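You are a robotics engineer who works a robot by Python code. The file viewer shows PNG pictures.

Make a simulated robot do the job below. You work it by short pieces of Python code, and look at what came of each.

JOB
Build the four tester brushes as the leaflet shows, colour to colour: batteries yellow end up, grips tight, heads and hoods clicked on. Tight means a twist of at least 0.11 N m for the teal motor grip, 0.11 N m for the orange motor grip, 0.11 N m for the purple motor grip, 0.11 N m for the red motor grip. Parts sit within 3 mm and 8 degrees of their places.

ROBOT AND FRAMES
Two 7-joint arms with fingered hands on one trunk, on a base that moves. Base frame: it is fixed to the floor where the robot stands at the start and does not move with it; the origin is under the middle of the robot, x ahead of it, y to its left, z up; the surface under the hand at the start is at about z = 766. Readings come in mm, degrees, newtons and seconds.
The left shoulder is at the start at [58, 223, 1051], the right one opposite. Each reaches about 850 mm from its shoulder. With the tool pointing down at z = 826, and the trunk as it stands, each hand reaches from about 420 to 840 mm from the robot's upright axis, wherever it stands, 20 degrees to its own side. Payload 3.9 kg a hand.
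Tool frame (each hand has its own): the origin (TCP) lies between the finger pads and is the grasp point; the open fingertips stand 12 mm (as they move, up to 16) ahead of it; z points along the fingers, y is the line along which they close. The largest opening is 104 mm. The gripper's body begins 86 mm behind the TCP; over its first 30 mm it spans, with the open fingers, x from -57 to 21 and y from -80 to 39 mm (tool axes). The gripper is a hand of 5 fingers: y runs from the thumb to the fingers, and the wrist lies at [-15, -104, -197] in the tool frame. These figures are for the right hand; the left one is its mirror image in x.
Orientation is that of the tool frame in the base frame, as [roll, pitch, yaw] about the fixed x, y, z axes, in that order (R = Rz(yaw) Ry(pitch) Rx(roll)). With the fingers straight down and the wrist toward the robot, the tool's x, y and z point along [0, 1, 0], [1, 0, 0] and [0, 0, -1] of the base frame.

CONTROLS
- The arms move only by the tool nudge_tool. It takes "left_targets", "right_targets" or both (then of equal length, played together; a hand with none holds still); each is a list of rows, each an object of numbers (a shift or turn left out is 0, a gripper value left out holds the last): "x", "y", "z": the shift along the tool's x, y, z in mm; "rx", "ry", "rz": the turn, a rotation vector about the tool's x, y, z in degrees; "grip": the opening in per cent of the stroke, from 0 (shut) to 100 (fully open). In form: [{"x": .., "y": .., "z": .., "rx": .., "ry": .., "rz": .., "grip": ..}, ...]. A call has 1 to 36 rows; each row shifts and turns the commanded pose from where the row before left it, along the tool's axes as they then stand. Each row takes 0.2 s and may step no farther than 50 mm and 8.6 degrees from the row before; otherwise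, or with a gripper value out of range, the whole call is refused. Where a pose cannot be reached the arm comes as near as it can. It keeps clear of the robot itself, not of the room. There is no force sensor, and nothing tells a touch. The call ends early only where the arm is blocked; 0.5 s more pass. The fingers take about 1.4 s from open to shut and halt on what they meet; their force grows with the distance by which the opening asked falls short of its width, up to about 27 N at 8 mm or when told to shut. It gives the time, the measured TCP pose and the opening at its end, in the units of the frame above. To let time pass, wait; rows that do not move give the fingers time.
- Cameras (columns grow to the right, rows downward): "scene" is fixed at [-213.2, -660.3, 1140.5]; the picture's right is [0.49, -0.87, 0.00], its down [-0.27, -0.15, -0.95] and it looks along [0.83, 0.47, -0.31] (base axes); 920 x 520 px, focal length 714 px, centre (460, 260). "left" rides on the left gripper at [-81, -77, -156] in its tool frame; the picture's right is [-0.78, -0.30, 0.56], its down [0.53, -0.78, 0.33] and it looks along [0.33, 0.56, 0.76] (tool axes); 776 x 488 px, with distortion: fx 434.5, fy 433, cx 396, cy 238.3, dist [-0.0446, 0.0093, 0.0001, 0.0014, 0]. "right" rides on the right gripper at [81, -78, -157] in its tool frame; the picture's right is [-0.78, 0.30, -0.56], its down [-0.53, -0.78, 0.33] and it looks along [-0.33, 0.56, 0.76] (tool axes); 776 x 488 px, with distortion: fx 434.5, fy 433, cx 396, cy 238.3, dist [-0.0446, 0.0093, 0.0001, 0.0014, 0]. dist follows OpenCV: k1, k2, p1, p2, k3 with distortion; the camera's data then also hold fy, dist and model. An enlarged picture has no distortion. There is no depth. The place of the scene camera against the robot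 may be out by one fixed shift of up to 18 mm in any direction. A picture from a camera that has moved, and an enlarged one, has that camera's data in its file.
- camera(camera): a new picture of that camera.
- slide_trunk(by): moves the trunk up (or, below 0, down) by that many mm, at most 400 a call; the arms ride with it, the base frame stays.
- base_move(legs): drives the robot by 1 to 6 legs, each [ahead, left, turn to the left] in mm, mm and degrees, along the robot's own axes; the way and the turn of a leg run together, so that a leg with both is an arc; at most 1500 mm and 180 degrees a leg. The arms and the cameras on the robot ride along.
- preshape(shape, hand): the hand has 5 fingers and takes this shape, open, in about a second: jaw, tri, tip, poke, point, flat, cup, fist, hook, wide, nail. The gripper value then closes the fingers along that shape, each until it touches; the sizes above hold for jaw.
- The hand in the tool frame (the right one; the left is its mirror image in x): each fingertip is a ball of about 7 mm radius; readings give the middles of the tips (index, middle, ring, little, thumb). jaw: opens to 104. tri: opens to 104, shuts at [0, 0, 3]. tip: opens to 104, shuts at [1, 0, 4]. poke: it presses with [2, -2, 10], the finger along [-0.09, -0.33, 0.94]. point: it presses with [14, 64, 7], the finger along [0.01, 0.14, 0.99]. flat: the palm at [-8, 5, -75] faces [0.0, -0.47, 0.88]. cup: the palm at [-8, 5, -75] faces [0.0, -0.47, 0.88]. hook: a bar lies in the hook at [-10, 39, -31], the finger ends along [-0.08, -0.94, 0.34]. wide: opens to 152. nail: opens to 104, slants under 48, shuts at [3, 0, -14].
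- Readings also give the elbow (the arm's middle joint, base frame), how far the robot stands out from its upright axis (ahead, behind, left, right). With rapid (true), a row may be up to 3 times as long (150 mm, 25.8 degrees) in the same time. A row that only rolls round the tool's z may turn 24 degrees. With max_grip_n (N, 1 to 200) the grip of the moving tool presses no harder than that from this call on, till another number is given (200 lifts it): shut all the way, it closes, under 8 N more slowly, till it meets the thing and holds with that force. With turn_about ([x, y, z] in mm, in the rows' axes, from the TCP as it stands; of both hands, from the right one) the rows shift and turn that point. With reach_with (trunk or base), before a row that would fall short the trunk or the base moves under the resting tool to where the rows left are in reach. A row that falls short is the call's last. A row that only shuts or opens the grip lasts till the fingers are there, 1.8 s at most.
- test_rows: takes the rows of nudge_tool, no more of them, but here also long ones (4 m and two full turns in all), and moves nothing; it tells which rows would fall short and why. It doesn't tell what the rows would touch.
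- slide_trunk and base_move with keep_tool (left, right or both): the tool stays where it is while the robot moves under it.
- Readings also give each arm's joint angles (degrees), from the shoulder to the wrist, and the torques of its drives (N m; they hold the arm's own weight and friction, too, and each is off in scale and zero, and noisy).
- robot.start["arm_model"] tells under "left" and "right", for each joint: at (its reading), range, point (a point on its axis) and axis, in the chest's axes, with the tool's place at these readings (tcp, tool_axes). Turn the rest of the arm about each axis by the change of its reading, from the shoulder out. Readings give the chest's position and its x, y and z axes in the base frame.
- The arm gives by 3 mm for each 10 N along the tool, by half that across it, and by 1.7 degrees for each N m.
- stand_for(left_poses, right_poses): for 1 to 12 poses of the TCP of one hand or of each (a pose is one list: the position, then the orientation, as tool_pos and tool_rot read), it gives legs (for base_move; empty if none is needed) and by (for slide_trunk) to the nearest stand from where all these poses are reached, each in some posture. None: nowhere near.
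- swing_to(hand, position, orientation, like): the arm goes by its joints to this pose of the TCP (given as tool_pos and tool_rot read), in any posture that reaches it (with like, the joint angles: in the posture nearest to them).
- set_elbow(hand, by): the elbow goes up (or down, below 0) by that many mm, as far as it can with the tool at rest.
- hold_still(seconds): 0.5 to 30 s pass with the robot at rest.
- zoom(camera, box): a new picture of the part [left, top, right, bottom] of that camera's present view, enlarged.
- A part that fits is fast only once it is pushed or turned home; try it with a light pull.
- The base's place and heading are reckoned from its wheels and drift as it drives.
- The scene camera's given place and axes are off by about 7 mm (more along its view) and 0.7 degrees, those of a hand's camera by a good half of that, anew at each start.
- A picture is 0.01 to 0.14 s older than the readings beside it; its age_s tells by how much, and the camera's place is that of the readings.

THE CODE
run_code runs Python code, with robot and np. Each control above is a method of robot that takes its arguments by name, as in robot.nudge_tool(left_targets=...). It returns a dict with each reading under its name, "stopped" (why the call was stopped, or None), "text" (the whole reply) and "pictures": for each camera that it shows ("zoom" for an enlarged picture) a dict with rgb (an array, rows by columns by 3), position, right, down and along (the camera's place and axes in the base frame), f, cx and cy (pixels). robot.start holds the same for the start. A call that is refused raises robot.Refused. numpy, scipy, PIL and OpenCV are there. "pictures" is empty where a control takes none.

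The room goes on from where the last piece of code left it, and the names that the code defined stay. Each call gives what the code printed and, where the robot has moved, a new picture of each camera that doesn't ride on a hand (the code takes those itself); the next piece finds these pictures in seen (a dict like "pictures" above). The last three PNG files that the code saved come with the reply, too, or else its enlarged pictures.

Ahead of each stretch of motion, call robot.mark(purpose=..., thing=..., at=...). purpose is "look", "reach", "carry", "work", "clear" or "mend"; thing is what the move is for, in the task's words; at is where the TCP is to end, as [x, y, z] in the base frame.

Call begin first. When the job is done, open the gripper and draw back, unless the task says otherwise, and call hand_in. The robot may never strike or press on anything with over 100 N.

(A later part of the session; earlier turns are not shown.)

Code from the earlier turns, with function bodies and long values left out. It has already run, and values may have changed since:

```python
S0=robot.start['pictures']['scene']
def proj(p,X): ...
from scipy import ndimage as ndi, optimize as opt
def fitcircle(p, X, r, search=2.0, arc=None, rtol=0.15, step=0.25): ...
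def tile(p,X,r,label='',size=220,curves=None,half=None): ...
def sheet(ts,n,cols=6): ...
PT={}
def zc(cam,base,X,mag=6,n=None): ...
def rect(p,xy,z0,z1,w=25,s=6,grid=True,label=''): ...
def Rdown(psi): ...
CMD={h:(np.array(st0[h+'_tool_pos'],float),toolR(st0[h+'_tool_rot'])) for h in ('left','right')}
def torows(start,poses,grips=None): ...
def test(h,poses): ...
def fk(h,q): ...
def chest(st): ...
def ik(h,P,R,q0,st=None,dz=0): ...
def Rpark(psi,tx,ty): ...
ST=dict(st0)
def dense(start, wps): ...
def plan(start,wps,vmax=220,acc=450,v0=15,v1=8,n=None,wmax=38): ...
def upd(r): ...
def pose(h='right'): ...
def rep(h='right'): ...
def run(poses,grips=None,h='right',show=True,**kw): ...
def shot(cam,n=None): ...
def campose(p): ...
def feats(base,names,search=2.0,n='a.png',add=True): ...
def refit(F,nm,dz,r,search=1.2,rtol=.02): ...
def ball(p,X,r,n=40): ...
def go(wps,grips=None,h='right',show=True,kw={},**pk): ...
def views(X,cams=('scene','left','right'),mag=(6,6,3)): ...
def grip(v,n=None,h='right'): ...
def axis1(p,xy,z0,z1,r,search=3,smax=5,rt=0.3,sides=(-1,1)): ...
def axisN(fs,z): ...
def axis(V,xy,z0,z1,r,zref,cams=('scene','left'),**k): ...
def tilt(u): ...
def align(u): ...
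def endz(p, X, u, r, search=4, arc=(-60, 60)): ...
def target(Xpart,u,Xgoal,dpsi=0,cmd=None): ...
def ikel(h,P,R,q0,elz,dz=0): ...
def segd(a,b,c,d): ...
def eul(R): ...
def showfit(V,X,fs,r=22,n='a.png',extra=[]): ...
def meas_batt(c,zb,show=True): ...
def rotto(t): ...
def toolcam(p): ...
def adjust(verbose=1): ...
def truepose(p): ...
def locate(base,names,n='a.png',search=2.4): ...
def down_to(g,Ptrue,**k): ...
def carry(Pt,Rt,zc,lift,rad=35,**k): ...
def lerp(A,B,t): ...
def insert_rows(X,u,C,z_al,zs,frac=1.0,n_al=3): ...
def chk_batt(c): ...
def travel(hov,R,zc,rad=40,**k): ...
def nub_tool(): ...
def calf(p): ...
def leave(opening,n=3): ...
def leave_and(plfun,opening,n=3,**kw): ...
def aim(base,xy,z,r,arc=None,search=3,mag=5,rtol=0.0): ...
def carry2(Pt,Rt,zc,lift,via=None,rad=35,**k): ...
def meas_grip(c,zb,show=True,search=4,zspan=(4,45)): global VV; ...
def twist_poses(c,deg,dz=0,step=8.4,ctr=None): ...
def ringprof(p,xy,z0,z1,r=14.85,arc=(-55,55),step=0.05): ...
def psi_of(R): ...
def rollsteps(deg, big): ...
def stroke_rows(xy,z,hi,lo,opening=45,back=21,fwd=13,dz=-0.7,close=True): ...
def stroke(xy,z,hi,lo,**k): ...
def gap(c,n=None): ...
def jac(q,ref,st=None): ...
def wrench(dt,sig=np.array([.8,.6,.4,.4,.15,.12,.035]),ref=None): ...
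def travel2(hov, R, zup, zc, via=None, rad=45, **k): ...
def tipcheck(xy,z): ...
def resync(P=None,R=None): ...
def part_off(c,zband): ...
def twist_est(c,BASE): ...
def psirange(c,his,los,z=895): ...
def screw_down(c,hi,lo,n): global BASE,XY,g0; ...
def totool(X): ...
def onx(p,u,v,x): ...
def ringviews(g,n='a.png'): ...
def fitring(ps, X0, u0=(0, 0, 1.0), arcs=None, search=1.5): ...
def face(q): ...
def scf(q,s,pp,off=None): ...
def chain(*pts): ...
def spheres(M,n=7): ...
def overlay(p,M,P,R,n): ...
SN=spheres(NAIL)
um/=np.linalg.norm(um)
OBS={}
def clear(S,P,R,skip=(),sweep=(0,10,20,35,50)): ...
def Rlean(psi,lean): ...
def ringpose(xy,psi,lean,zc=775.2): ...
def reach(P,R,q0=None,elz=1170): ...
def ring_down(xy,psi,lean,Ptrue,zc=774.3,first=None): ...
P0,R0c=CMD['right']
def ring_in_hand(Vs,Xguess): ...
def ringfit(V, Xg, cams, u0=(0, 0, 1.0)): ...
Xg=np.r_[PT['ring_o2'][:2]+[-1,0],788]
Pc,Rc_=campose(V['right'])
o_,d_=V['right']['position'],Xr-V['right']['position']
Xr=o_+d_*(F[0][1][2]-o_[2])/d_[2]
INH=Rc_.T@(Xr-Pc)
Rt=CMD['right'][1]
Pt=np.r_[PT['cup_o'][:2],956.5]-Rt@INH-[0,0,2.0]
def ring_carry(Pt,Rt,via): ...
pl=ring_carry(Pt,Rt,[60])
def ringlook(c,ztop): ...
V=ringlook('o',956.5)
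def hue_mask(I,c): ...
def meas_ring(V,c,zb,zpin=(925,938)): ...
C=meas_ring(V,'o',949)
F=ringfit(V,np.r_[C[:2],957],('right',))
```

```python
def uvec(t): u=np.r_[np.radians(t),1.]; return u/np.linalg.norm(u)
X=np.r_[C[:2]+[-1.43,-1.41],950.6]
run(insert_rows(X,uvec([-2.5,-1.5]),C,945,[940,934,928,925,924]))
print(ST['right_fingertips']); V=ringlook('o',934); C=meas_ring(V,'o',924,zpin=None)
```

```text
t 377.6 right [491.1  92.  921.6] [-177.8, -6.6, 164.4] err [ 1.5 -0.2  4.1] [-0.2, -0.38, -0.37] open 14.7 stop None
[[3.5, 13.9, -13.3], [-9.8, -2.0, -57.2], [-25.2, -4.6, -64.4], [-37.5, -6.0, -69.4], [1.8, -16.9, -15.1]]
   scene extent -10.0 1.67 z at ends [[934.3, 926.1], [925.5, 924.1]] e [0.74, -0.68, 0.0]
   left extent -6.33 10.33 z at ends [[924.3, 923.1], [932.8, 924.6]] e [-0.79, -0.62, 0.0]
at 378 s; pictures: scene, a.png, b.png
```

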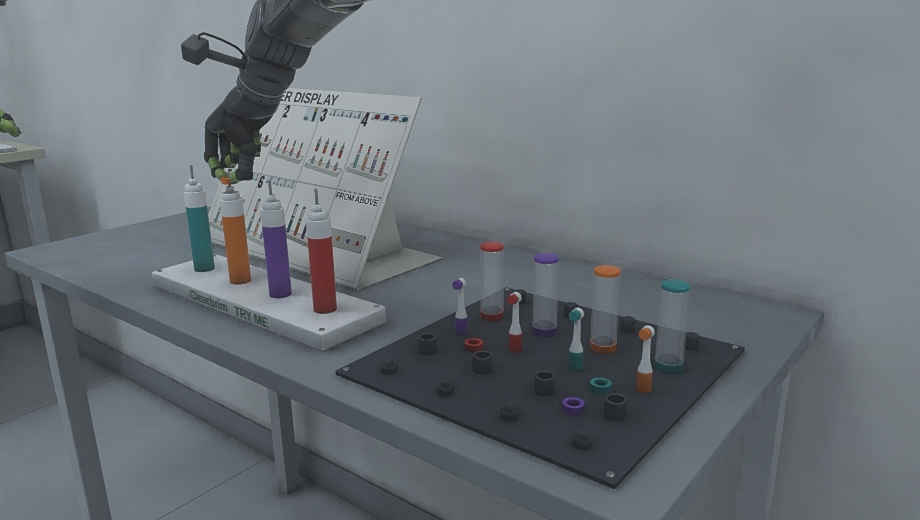

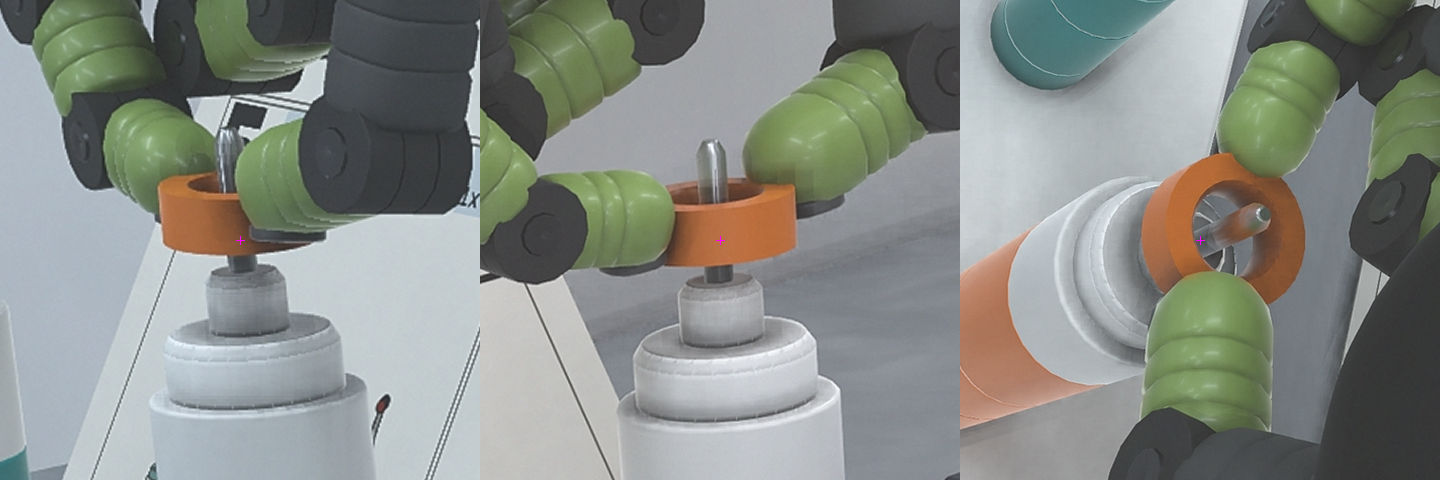

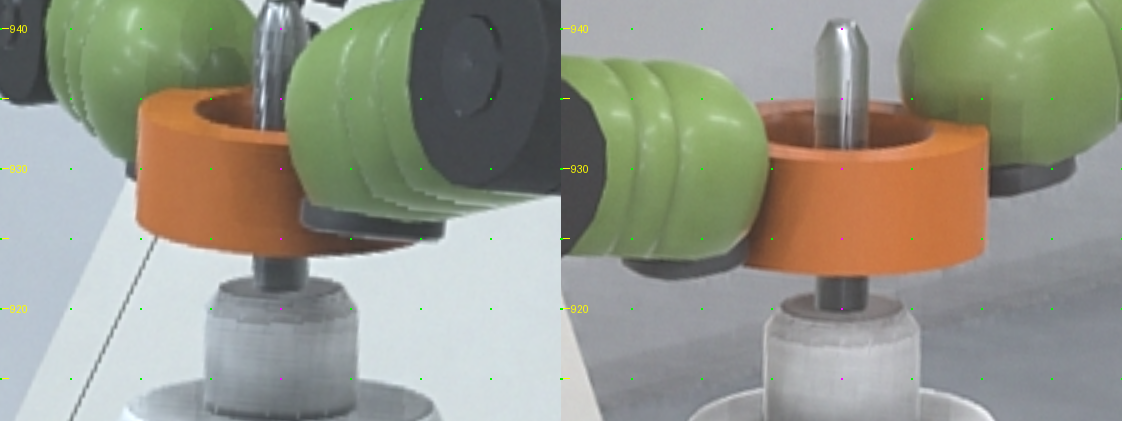

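```python
X=np.r_[C[:2]+[0.62,-0.06],925.8]
run(insert_rows(X,uvec([0,-2.5]),C,922.5,[920,917,914.2,912.5,911.8],n_al=2))
print(ST['right_fingertips'],ST['right_joint torques']); V=ringlook('o',924); C=meas_ring(V,'o',913,zpin=(925,938))
```

```text
t 379.3 right [490.3  91.5 908.1] [-175.6, -6.5, 164.0] err [ 1.3 -0.4  4.6] [0.17, 0.1, -0.51] open 15.8 stop None
[[4.0, 14.8, -14.5], [-9.8, -2.0, -57.2], [-25.2, -4.6, -64.4], [-37.5, -6.0, -69.4], [1.8, -16.9, -15.1]] [15.1, -0.63, 5.96, -1.34, 0.14, 0.43, 0.02]
   scene extent -10.58 1.0 z at ends [[921.2, 912.7], [911.7, 911.2]] e [0.74, -0.68, 0.0]
   left extent -5.67 10.75 z at ends [[910.4, 909.2], [919.8, 911.1]] e [-0.79, -0.62, 0.0]
at 379 s; pictures: scene, a.png, b.png
```

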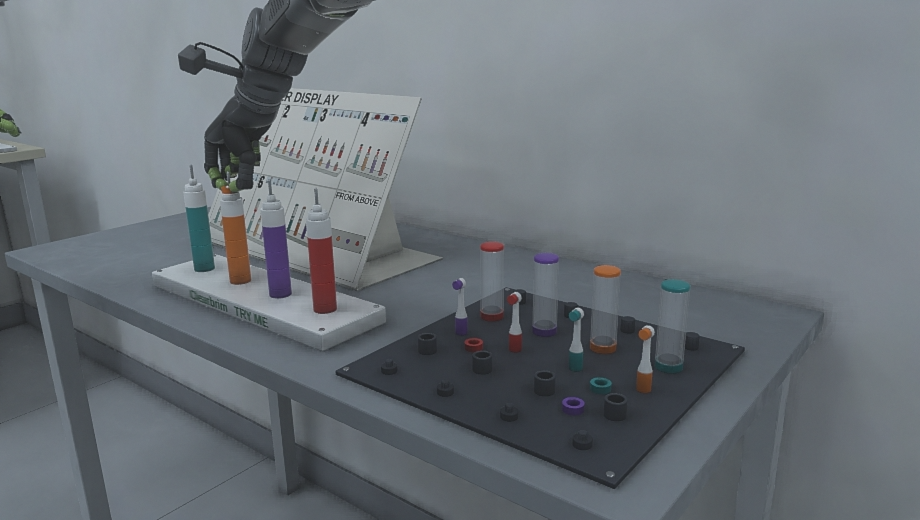

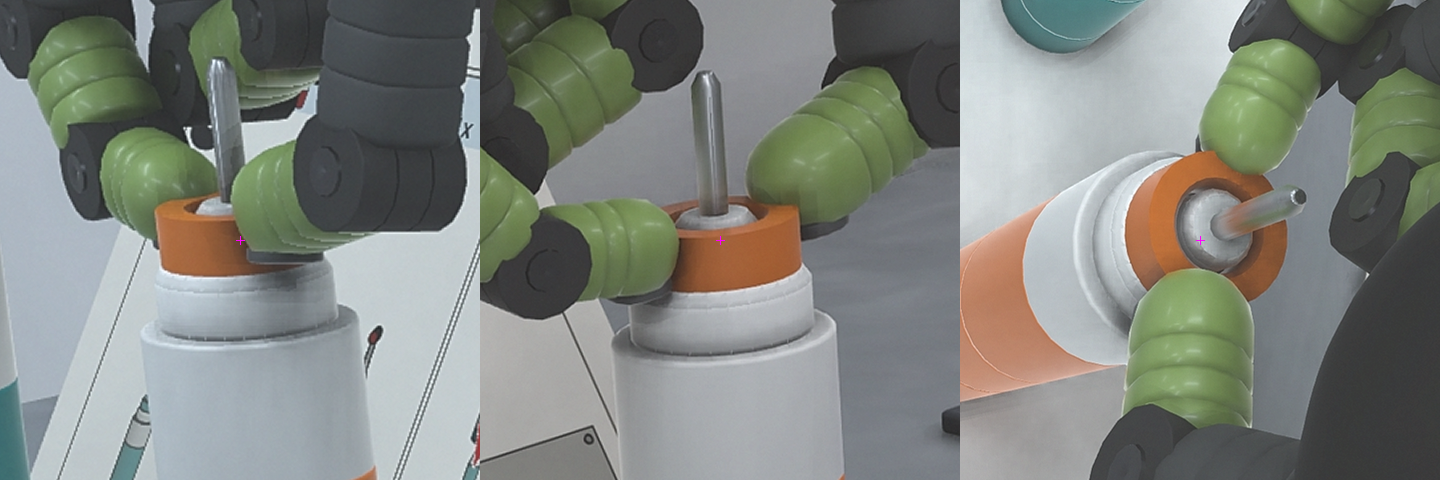

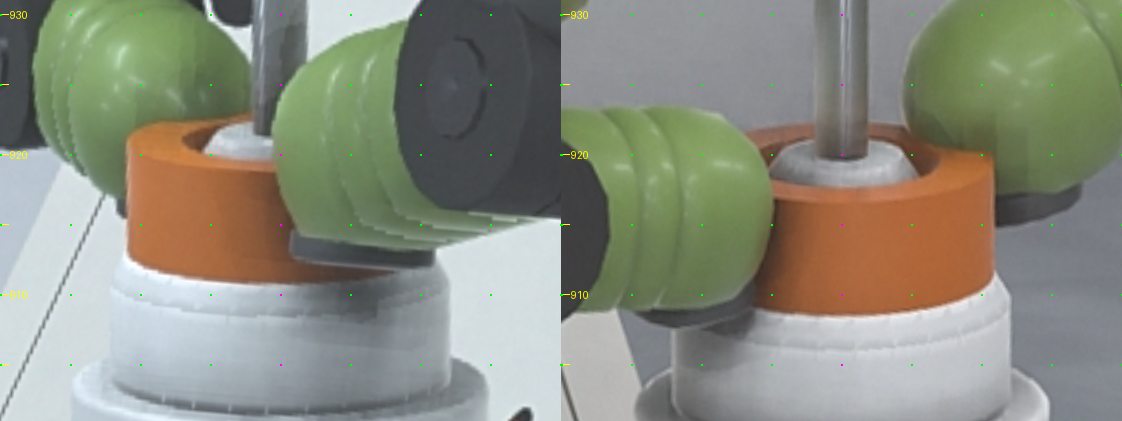

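```python
OBS.pop('ring_o',None)
def narrow(dy):
    S=SN.copy(); S[:21,1]-=dy*np.repeat([1,.85,.4],7); S[21:42,1]+=dy*np.repeat([1,.7,.3],7); return S
SN2=narrow(1.5)
for c,rng in (('r',range(-114,-93,3)),('t',range(-114,-93,3)),('t',range(171,192,3)),('p',list(range(-6,24,3))+list(range(132,186,6)))):
    for lean in (-4,0,3):
        print(c,lean,[(psi,)+clear(SN2,*ringpose(PT['ring_'+c],psi,lean,774.6),skip=['ring_'+c],sweep=(0,15,30)) for psi in rng])
up=(CMD['right'][0]+[0,0,60],CMD['right'][1])
for c,psi in (('r',-105),('t',-105),('t',177),('t',180),('p',150),('p',170)):
    P,R=ringpose(PT['ring_'+c],psi,0); mid=(np.array([450,-200,960.]),Rdown((75+psi)/2))
    print(c,psi,test('right',[up,mid,(P+[0,0,110],R),(P,R)])['text'][:130].replace('\n',' '))
```

```text
r -4 [(-114, -7.0, 'head_p'), (-111, -5.2, 'head_p'), (-108, -3.6, 'head_p'), (-105, -2.0, 'head_p'), (-102, -1.1, 'head_r'), (-99, -2.8, 'head_r'), (-96, -4.8, 'head_r')]
r 0 [(-114, -4.9, 'head_p'), (-111, -2.8, 'head_p'), (-108, -0.8, 'head_p'), (-105, 1.2, 'head_p'), (-102, 2.4, 'holder1'), (-99, 0.6, 'head_r'), (-96, -1.5, 'head_r')]
r 3 [(-114, -3.7, 'head_p'), (-111, -1.5, 'head_p'), (-108, 0.7, 'head_p'), (-105, 2.0, 'holder1'), (-102, 0.9, 'holder1'), (-99, 0.2, 'holder1'), (-96, -0.3, 'holder1')]
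t -4 [(-114, -6.0, 'head_t'), (-111, -4.0, 'head_t'), (-108, -1.9, 'head_t'), (-105, -0.7, 'head_o'), (-102, -2.4, 'head_o'), (-99, -3.9, 'head_o'), (-96, -5.4, 'head_o')]
t 0 [(-114, -4.8, 'head_t'), (-111, -2.7, 'head_t'), (-108, -0.5, 'head_t'), (-105, 0.6, 'holder3'), (-102, 0.3, 'holder3'), (-99, -0.0, 'head_o'), (-96, -1.8, 'head_o')]
t 3 [(-114, -4.0, 'head_t'), (-111, -1.8, 'head_t'), (-108, -0.4, 'holder3'), (-105, -1.1, 'holder3'), (-102, -1.4, 'holder3'), (-99, -1.5, 'holder3'), (-96, -1.6, 'holder3')]
t -4 [(171, -3.3, 'ring_p'), (174, -2.8, 'ring_p'), (177, -2.1, 'ring_p'), (180, -0.9, 'ring_p'), (183, 0.5, 'ring_p'), (186, 1.7, 'holder3'), (189, -0.8, 'holder3')]
t 0 [(171, -3.2, 'ring_p'), (174, -2.8, 'ring_p'), (177, -2.1, 'ring_p'), (180, -1.0, 'ring_p'), (183, 0.4, 'ring_p'), (186, 2.0, 'ring_p'), (189, 0.1, 'holder3')]
t 3 [(171, -3.1, 'ring_p'), (174, -2.8, 'ring_p'), (177, -2.1, 'ring_p'), (180, -1.1, 'ring_p'), (183, 0.3, 'ring_p'), (186, 1.9, 'ring_p'), (189, 0.7, 'holder3')]
p -4 [(-6, -2.8, 'ring_t'), (-3, -2.0, 'ring_t'), (0, -0.8, 'ring_t'), (3, 0.6, 'ring_t'), (6, 2.3, 'ring_t'), (9, 4.1, 'ring_t'), (12, 4.4, 'peg3'), (15, 3.0, 'peg3'), (18, 1.8, 'peg3'), (21, 0.9, 'peg3'), (132, 0.0, 'holder3'), (138, 3.7, 'holder3'), (144, 2.7, 'ring_t'), (150, -1.0, 'ring_t'), (156, -3.2, 'ring_t'), (162, -3.8, 'ring_t'), (168, -4.0, 'ring_t'), (174, -3.8, 'ring_t'), (180, -3.1, 'ring_t')]
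p 0 [(-6, -2.7, 'ring_t'), (-3, -2.0, 'ring_t'), (0, -0.9, 'ring_t'), (3, 0.5, 'ring_t'), (6, 2.1, 'ring_t'), (9, 3.1, 'holder3'), (12, 3.6, 'holder3'), (15, 2.7, 'peg3'), (18, 1.5, 'peg3'), (21, 0.7, 'peg3'), (132, 0.3, 'holder3'), (138, 2.7, 'holder2'), (144, 2.2, 'ring_t'), (150, -1.4, 'ring_t'), (156, -3.3, 'ring_t'), (162, -3.9, 'ring_t'), (168, -4.0, 'ring_t'), (174, -3.8, 'ring_t'), (180, -3.1, 'ring_t')]
p 3 [(-6, -2.7, 'ring_t'), (-3, -2.0, 'ring_t'), (0, -1.0, 'ring_t'), (3, 0.4, 'ring_t'), (6, 1.0, 'holder3'), (9, 1.3, 'holder3'), (12, 1.9, 'holder3'), (15, 2.2, 'holder3'), (18, 1.3, 'peg3'), (21, 0.6, 'peg3'), (132, -0.4, 'holder2'), (138, 0.8, 'holder2'), (144, 1.9, 'ring_t'), (150, -1.6, 'ring_t'), (156, -3.4, 'ring_t'), (162, -4.0, 'ring_t'), (168, -4.1, 'ring_t'), (174, -3.9, 'ring_t'), (180, -3.1, 'ring_t')]
r -105 every row is in reach right fingertips at the last pose, as now bent (base frame): [[475.0, -305.0, 778.0], [467.0, -286.0, 821.0]
t -105 every row is in reach right fingertips at the last pose, as now bent (base frame): [[448.0, -468.0, 778.0], [439.0, -449.0, 821.0]
t 177 right hand would fall short: row 4 (row 4: joint 6, 7 at its end (1 is at the shoulder); short by 97.0 mm and 0.0 degrees; another
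t 180 right hand would fall short: row 3, 4 (row 3: joint 7 at its end (1 is at the shoulder); short by 7.0 mm and 1.0 degrees; another 
p 150 every row is in reach right fingertips at the last pose, as now bent (base frame): [[384.0, -438.0, 778.0], [404.0, -435.0, 821.0]
p 170 every row is in reach right fingertips at the last pose, as now bent (base frame): [[383.0, -443.0, 778.0], [401.0, -433.0, 821.0]
at 379 s; pictures: scene
```

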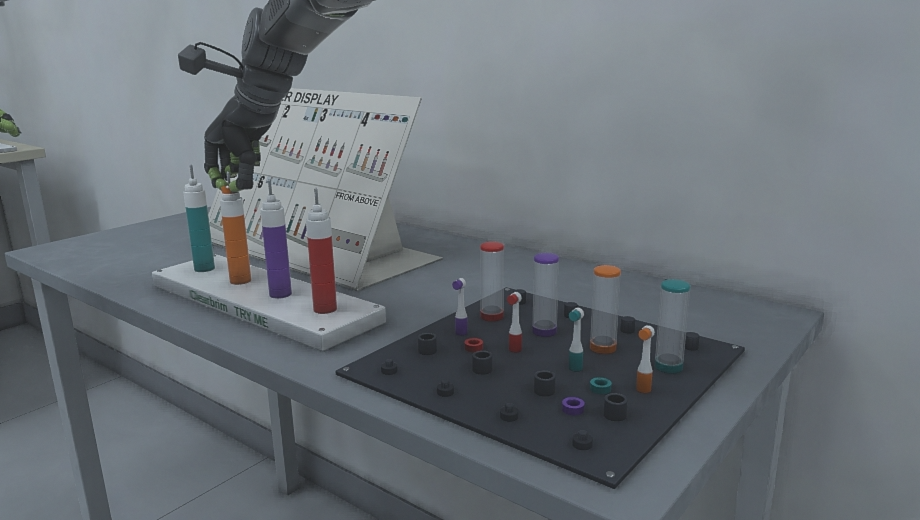

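```python
BEST={}
for c,psis in (('p',np.arange(4,18,1.5)),('r',np.arange(-110,-96,1.5)),('t',np.arange(-112,-96,1.5))):
    res=[]
    for psi in psis:
        for lean in (0,1.5,3,4.5):
            for dy in (-2,0,2):
                P,R=ringpose(PT['ring_'+c],psi,lean,775.6); res.append((clear(SN2,P+R@[0,dy,0],R,skip=['ring_'+c]+(['ring_p'] if c=='t' else []),sweep=(0,20)),psi,lean,dy))
    res.sort(key=lambda t:-t[0][0]); BEST[c]=res[0]; print(c,res[:3])
psi,lean,dy=BEST['p'][1:]
G,Rg=ringpose(PT['ring_p'],psi,lean,775.6); hov=G+[0,0,32]-[0,0,3]; P0=CMD['right'][0]
pl=plan(CMD['right'],[(np.r_[P0[:2],940],CMD['right'][1],0.01),(np.r_[P0[:2],968],None,26),([430,-200,950],None,120),(np.r_[hov[:2],880],Rg,70),(hov,None)],v0=10); t=test('right',pl+[(G,Rg)]); print(len(pl),t['text'][:60])
for n_ in 'topr': OBS['brush_'+n_][1]=(PT['cup_'+n_][:2],10.8,921)
print([clear(SN,p+[0,0,3],R_,skip=['brush_o'] if i<3 else [],sweep=(0,))[0] for i,(p,R_) in enumerate(pl)])
if 'every row' in t['text']:
    robot.mark(purpose='reach',thing='purple ring',at=G.tolist()); leave_and(pl,29,n=4); print(ST['right_joint angles'],ST['right_fingertips'])
    Rb=shot('right','b.png'); print({n:proj(Rb,PT[n]).round() for n in PT if n[:2] in('ms','ri')})
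    rect(zc('scene',S0,np.r_[PT['cup_o'][:2],920]),PT['cup_o'],900,945,w=20,s=12).save('c.png')
```

```text
p [((5.0, 'holder3'), np.float64(13.0), 0, 2), ((4.8, 'holder3'), np.float64(11.5), 0, 2), ((4.6, 'peg3'), np.float64(14.5), 0, 2)]
r [((3.6, 'head_p'), np.float64(-104.0), 3, -2), ((3.6, 'head_p'), np.float64(-102.5), 1.5, -2), ((3.3, 'head_r'), np.float64(-101.0), 1.5, -2)]
t [((1.9, 'holder3'), np.float64(-103.0), 0, -2), ((1.8, 'head_t'), np.float64(-104.5), 0, -2), ((1.7, 'head_o'), np.float64(-101.5), 0, -2)]
18 every row is in reach
right fingertips at the last pose, as 
[20.1, 36.6, 43.3, 33.2, 26.4, 29.9, 21.3, 30.1, 63.4, 101.0, 111.3, 105.3, 88.4, 79.4, 51.5, 28.7, 14.2, 13.2]
t 385.8 right [ 397.6 -445.3  795.7] [179.9, 0.0, 102.9] err [-1.6 -0.4  5.6] [0.02, -0.1, -0.1] open 30.4 stop None
[88.6, 84.5, -124.3, 101.2, 67.1, -17.1, 18.9] [[2.0, 21.2, -14.0], [-9.9, -3.7, -47.1], [-25.5, -6.9, -56.1], [-36.0, -7.4, -62.4], [1.1, -23.2, -15.8]]
{'ms_fl': array([ 357., -104.]), 'ms_fr': array([589., 216.]), 'ms_nl': array([-220.,  -91.]), 'ms_nr': array([366., 591.]), 'ring_o': array([102.,  84.]), 'ring_p': array([367., 322.]), 'ring_r': array([238.,  14.]), 'ring_t': array([428., 262.]), 'ring_o2': array([109.,  70.])}
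at 386 s; pictures: scene, b.png, c.png
```

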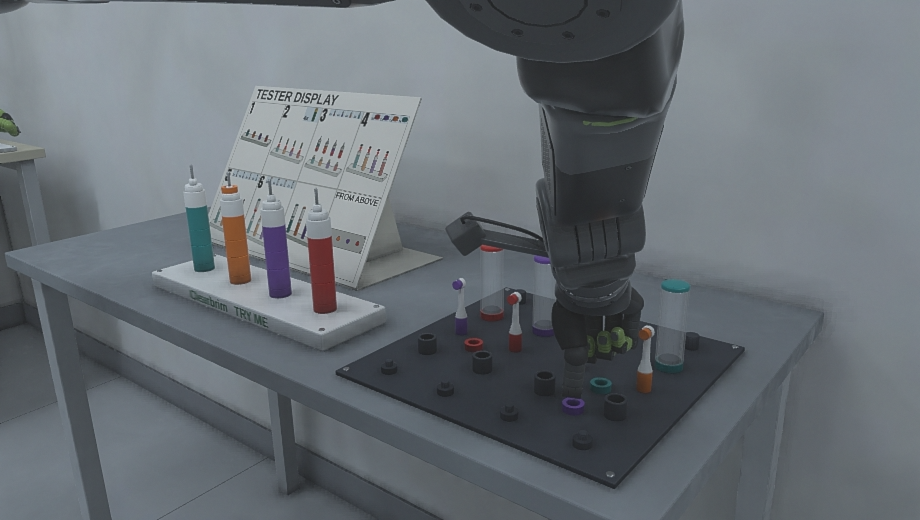

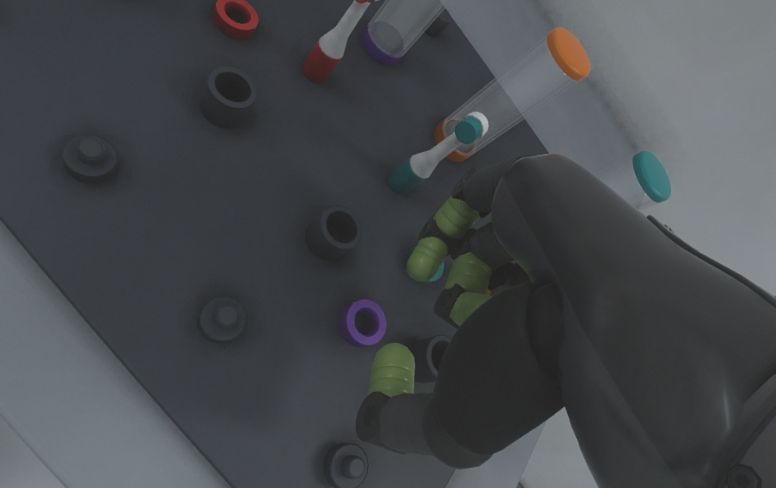

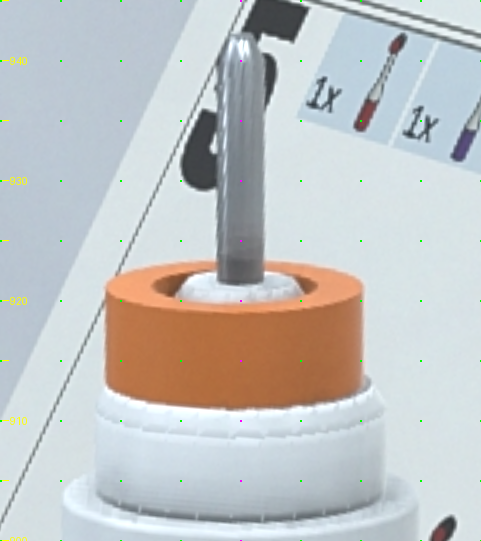

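```python
P,R=locate(Rb,['ring_p','ring_r'],n='b.png')
def ring_down2(c,P,zc):
    psi,lean,dy=BEST[c][1:]; xy=PT['ring_'+c]+Rlean(psi,lean)@[0,dy*0.75,0]
    ring_down(xy,psi,lean,P,zc)
ring_down2('p',P,775.0)
V=ringviews(PT['ring_p'])
def ringoff(V,c):
    Cr,_,_=fitcircle(V['right'],PT['ring_'+c],10.78,search=3,rtol=0); Pc,Rc_=campose(V['right']); Pm,_=pose()
    print('ring in tool (plane at its top)',Rc_.T@(Cr-Pc),'tcp z',round(Pc[2],1),Pm[2])
ringoff(V,'p')
```

```text
cost 27.7 {'scene': [0.76, 7.51, 22.93, -0.36, 0.01, 0.84], 'left': [2.17, 0.33, -9.92, 0.01, -0.21, 0.53], 'right': [-0.25, -1.69, 1.42, -0.31, -0.03, -0.03]}
bad [('scene', 'tip', np.float64(1.7))]
true [ 397.9 -445.5  793.6] cmd [ 399.2 -444.9  790.1] err [-1.31, -0.56, 3.52] [0.16, -0.15, -0.08]
t 387.0 right [ 399.7 -442.8  760. ] [179.9, 0.0, 103.0] err [-2.2  1.2  3. ] [0.02, -0.1, -0.0] open 30.4 stop None
[[2.0, 21.2, -14.0], [-9.9, -3.7, -47.1], [-25.5, -6.9, -56.1], [-36.0, -7.4, -62.4], [1.1, -23.2, -15.8]] [7.09, 2.48, 6.09, -0.54, -0.14, 0.56, 0.04]
ring in tool (plane at its top) [  1.2  -2.1 -13.9] tcp z 759.8 760.0
at 387 s; pictures: scene, b.png, a.png
```

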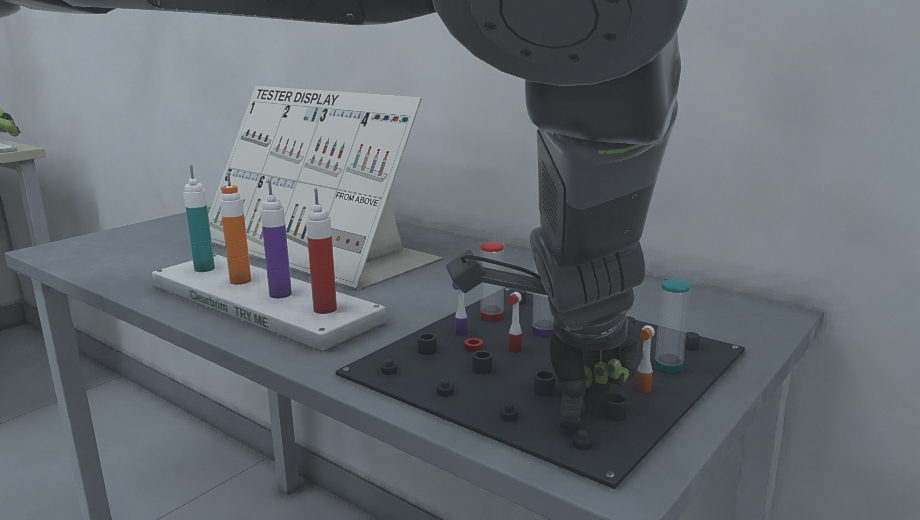

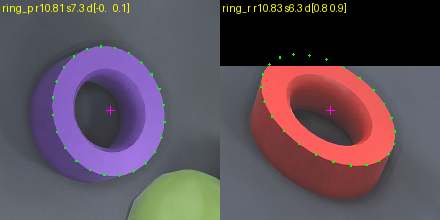

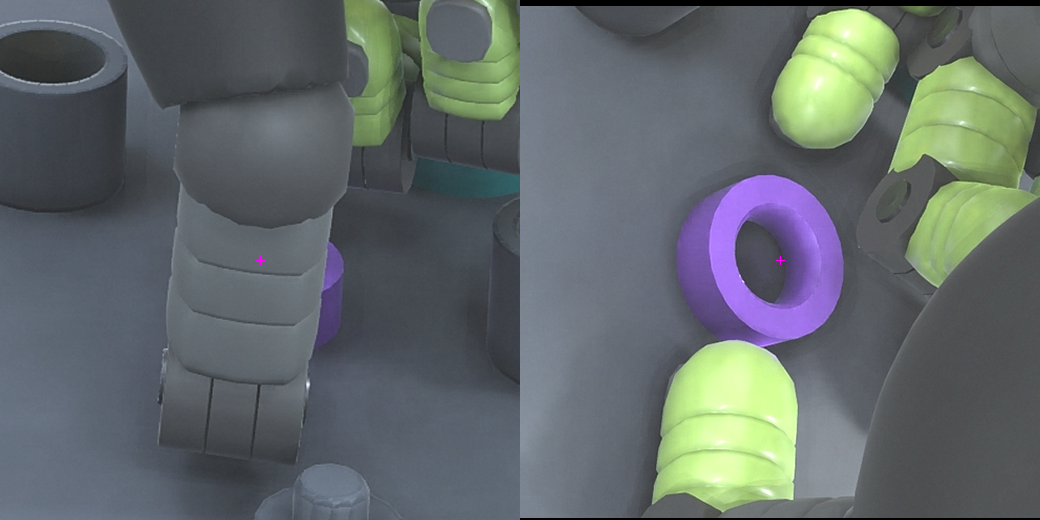

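```python
def ring_lift(c,name):
    robot.mark(purpose='carry',thing='%s ring to the %s motor grip'%(name,name),at=[*PT['cup_'+c][:2],908])
    P0,R0c=CMD['right']; rows=[{'grip':0}]+torows(CMD['right'],[(P0+[0,0,d_],R0c) for d_ in (2.5,7,13,18)])
    upd(robot.nudge_tool(right_targets=rows,max_grip_n=5)); CMD['right']=(P0+[0,0,18],R0c); rep(); print(ST['right_fingertips'])
    V=ringviews(PT['ring_'+c]+[0,0,16]); Pc,Rc_=campose(V['right'])
    X,u,s,cv=fitring([V['right']],Pc+Rc_@[2,-1,-12],search=1.0); o_=V['right']['position']; d_=X-o_; t_=(-11.5-(Rc_.T@(o_-Pc))[2])/(Rc_.T@d_)[2]
    inh=Rc_.T@(o_+d_*t_-Pc); print('in hand',inh,tilt(u),round(float(s),1)); return inh,u
INH,u=ring_lift('p','purple')
```

```text
t 389.1 right [ 400.5 -442.6  777.8] [179.9, 0.0, 102.9] err [-1.4  1.4  2.8] [0.02, -0.1, -0.1] open 16.7 stop None
[[3.2, 14.8, -13.6], [-7.8, -3.6, -53.4], [-24.6, -6.1, -60.2], [-36.9, -7.1, -67.2], [2.4, -17.2, -14.8]]
in hand [  0.2  -0.2 -11.5] [0.83, 0.65] 4.0
at 389 s; pictures: scene, a.png
```

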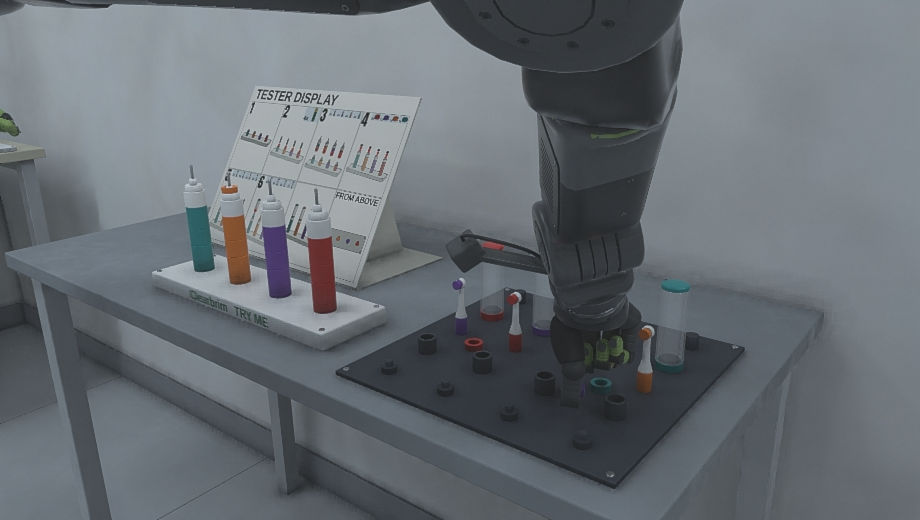

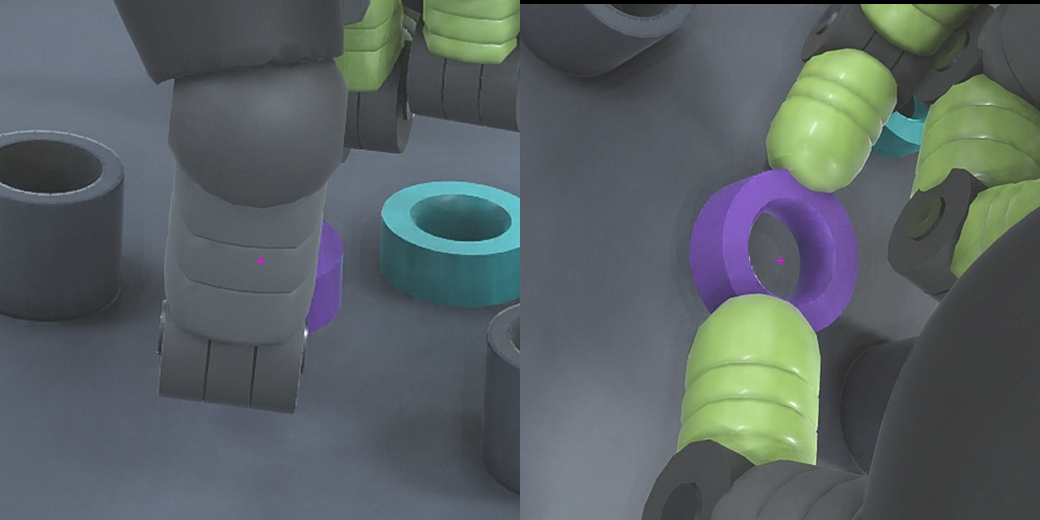

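```python
Rt=Rlean(13,2.5); Pt=np.r_[PT['cup_p'][:2],956]-Rt@INH-[0,0,3.0]
pl=ring_carry(Pt,Rt,[50]); run(pl); print(ST['right_fingertips'])
V=ringlook('p',956.5); C=meas_ring(V,'p',948)
```

```text
room (13.8, 'head_t')
t 394.1 right [472.8   2.4 944. ] [-180.0, -2.4, 102.8] err [-1.  -1.1  2.5] [-0.1, -0.02, -0.2] open 16.2 stop None
[[3.0, 13.8, -14.2], [-7.8, -3.6, -53.4], [-24.6, -6.1, -60.2], [-36.0, -6.9, -67.4], [2.4, -17.2, -14.8]]
   scene extent -5.92 7.75 z at ends [[948.2, 947.8], [956.2, 949.3]] e [0.7, -0.72, 0.0]
   left extent -9.92 8.83 z at ends [[951.4, 948.2], [947.9, 946.5]] e [-0.85, -0.52, 0.0]
at 394 s; pictures: scene, a.png, b.png
```

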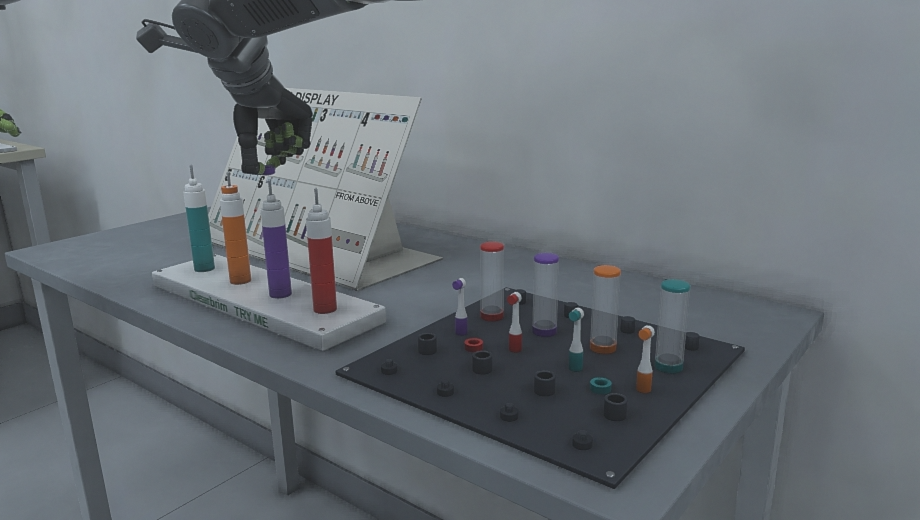

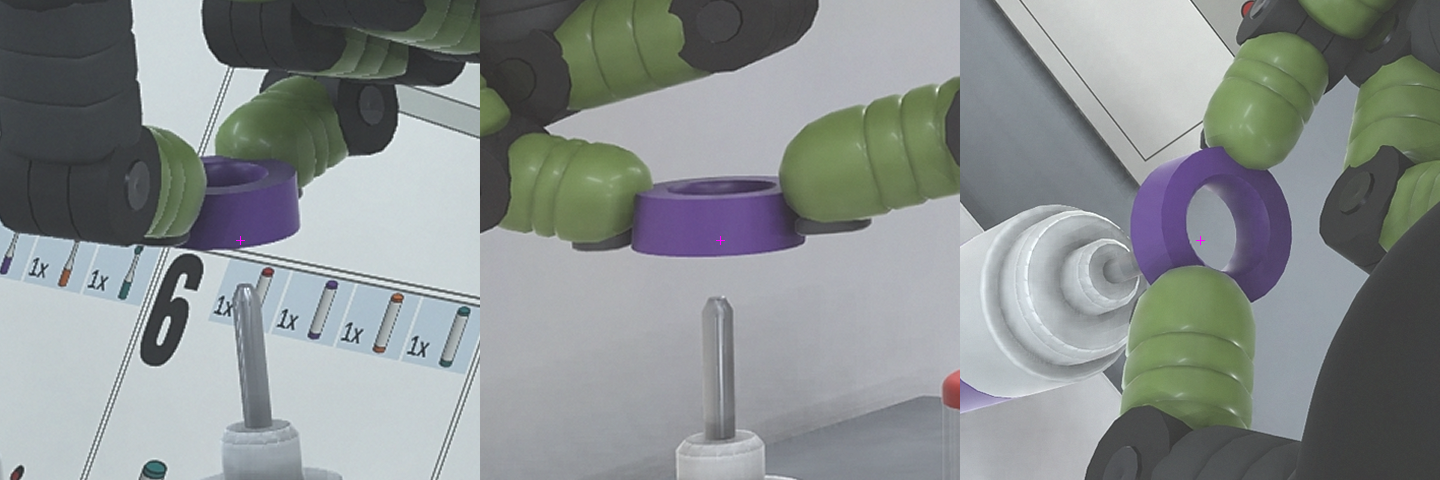

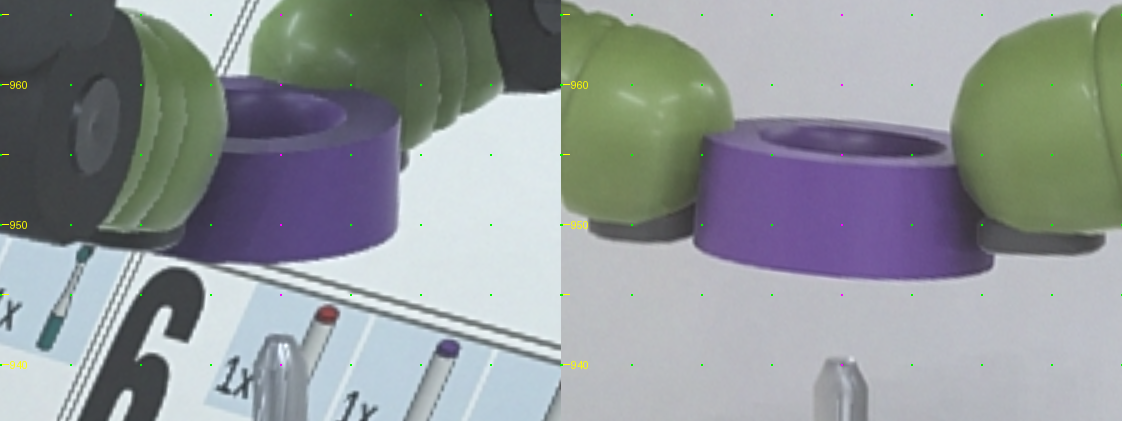

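```python
def solve2(V,C,a,b):
    E=[]
    for k in ('scene','left'):
        d_=(C-V[k]['position'])[:2]; d_/=np.linalg.norm(d_); E.append([d_[1],-d_[0]])
    return np.linalg.solve(E,[a,b])
X=np.r_[C[:2]+solve2(V,C,-2.35,0.15),949.6]
run(insert_rows(X,uvec([-2.5,-1.5]),C,945,[940,934,928,924.8,923.8]))
print(ST['right_fingertips']); V=ringlook('p',934); C=meas_ring(V,'p',924,zpin=None)
```

```text
t 395.9 right [475.6  -1.3 918.2] [-177.6, -1.4, 102.6] err [ 0.8 -2.6  2.5] [-0.11, -0.41, -0.31] open 16.2 stop None
[[3.0, 13.8, -14.2], [-7.8, -3.6, -53.4], [-24.6, -6.1, -60.2], [-36.0, -6.9, -67.4], [2.4, -17.2, -14.8]]
   scene extent -2.5 10.92 z at ends [[922.2, 921.8], [930.2, 923.0]] e [0.7, -0.72, 0.0]
   left extent -9.58 9.67 z at ends [[924.7, 923.0], [922.8, 921.8]] e [-0.85, -0.52, 0.0]
at 396 s; pictures: scene, a.png, b.png
```

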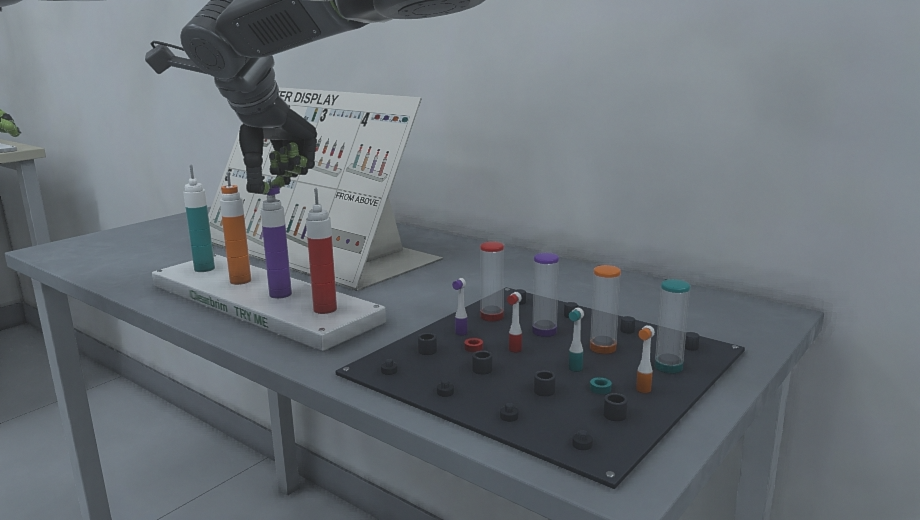

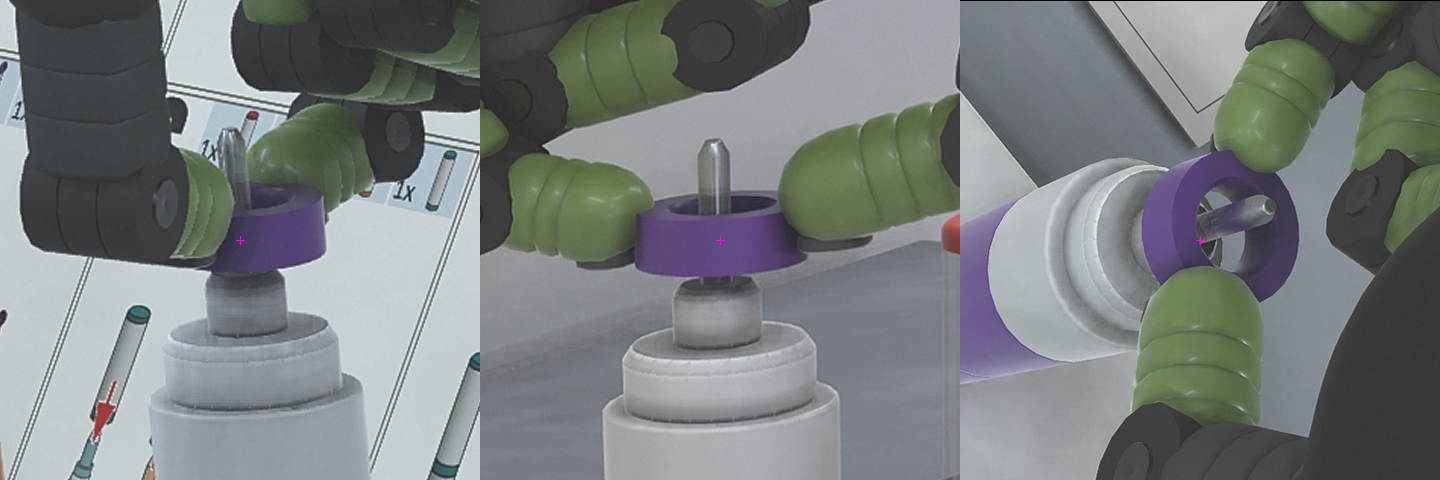

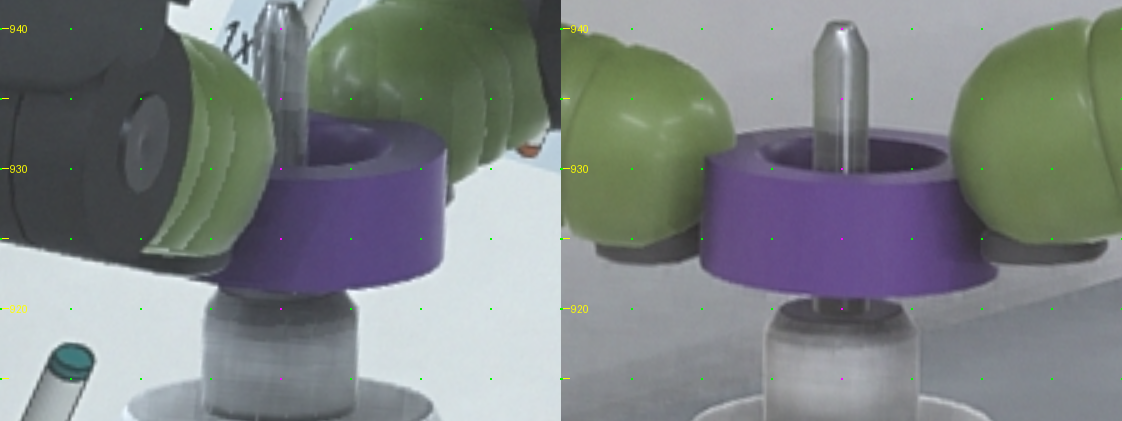

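```python
X=np.r_[C[:2]+solve2(V,C,0.9,0.55),923.8]
run(insert_rows(X,uvec([0,0]),C,922.3,[920,917,914.5,913,912.3],n_al=2))
print(ST['right_fingertips'],ST['right_joint torques']); V=ringlook('p',924)
```

```text
t 397.6 right [475.3   2.  907.2] [-177.1, -1.3, 102.5] err [ 0.5 -0.5  3. ] [-0.32, 0.06, -0.4] open 16.2 stop None
[[2.9, 15.8, -13.6], [-7.8, -3.6, -53.4], [-24.6, -6.1, -60.2], [-36.0, -6.9, -67.4], [2.4, -17.2, -14.8]] [13.94, 0.67, 6.75, 0.14, -0.44, 0.03, -0.01]
at 398 s; pictures: scene, a.png
```

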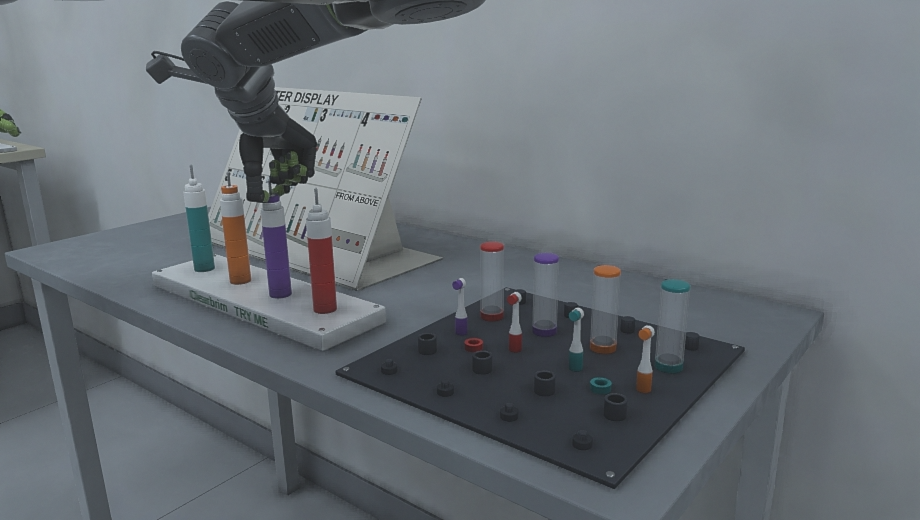

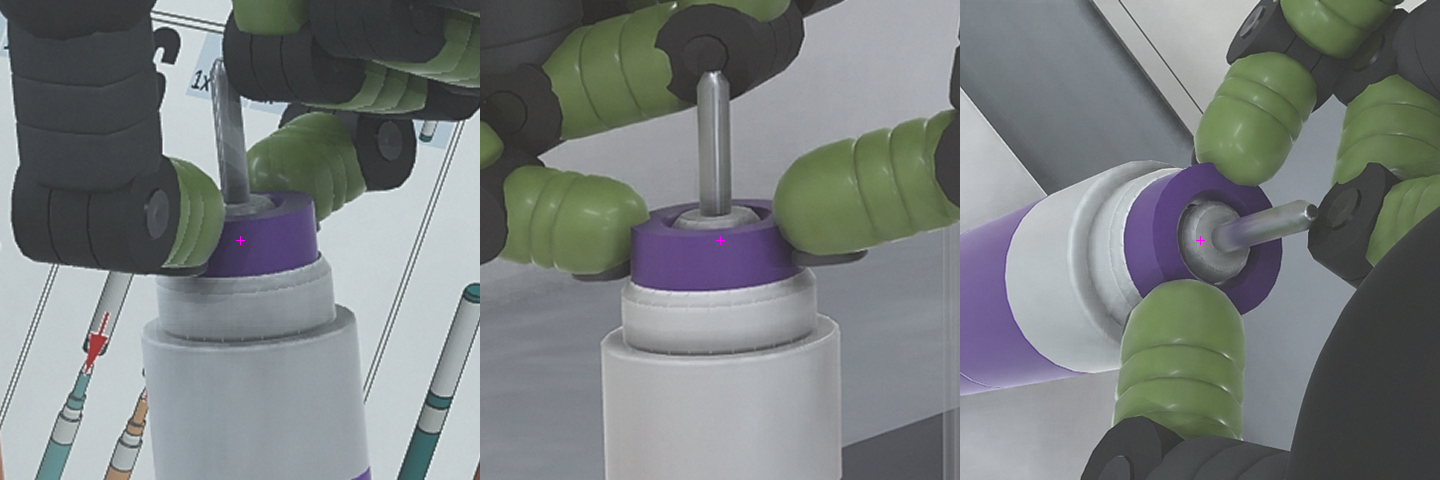

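```python
OBS.pop('ring_p',None)
def leave_ring(pl,opening):
    P0,R0c=CMD['right']; s=R0c@[-1.5,0,0]
    pre=[(P0+s*t_+[0,0,0.05*(i+1)],R0c) for i,t_ in enumerate((0,0.2,0.7,1))]
    return run(pre+pl,{0:opening})
def to_ring(c,zh=812):
    psi,lean,dy=BEST[c][1:]; G,Rg=ringpose(PT['ring_'+c]+Rlean(psi,lean)@[0,dy,0],psi,lean,775.6); P0,R0c=CMD['right']; S=(P0+R0c@[-1.5,0,0],R0c)
    hov=np.r_[G[:2],zh-3]
    pl=plan(S,[(np.r_[S[0][:2],940],R0c,0.01),(np.r_[S[0][:2],970],None,26),([440,-170,965],None,90),(np.r_[hov[:2]-um[:2]*6,880],Rg,35),(hov,None)],v0=10,wmax=41)
    t=test('right',pl+[(G,Rg)]); print(len(pl),t['text'][:100])
    print([clear(SN2,p+[0,0,3],R_,sweep=(0,))[0] for p,R_ in pl[3:]]); return pl,G,'every row' in t['text']
BEST['r']=(None,-103,2,-2); BEST['t']=(None,-103,0,-2)
pl,G,ok=to_ring('r')
if ok:
    robot.mark(purpose='reach',thing='red ring',at=G.tolist()); leave_ring(pl,29); print(ST['right_joint angles'],ST['right_fingertips'])
    Rb=shot('right','b.png'); print({n:proj(Rb,PT[n]).round() for n in PT if n[:2] in('ms','ri')})
    zs=zc('scene',S0,CMD['right'][0]+[0,0,10],mag=4.5,n='a.png')
    rect(zc('scene',S0,np.r_[PT['cup_p'][:2],920]),PT['cup_p'],900,945,w=20,s=8).save('c.png')
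```

```text
19 every row is in reach
right fingertips at the last pose, as now bent (base frame): [[475.0, -304.0, 
[46.3, 51.8, 39.5, 39.4, 41.1, 48.2, 54.8, 60.6, 70.0, 77.8, 88.6, 78.4, 58.5, 25.8, 5.8, 4.5]
t 403.6 right [ 475.7 -288.9  814.4] [179.9, -1.9, -13.2] err [-1.5 -1.2  5.4] [-0.07, 0.12, -0.2] open 29.7 stop None
[84.0, 33.2, -111.4, 83.9, 70.2, -97.8, 159.3] [[1.7, 21.8, -13.1], [-8.4, -3.5, -46.9], [-25.3, -6.8, -54.4], [-36.1, -8.6, -61.6], [2.1, -22.9, -14.5]]
{'ms_fl': array([-282.,  342.]), 'ms_fr': array([226., -99.]), 'ms_nl': array([505., 567.]), 'ms_nr': array([544., 146.]), 'ring_o': array([475., 364.]), 'ring_p': array([477., 159.]), 'ring_r': array([350., 334.]), 'ring_t': array([420., 117.]), 'ring_o2': array([466., 369.])}
at 404 s; pictures: scene, b.png, a.png, c.png
```

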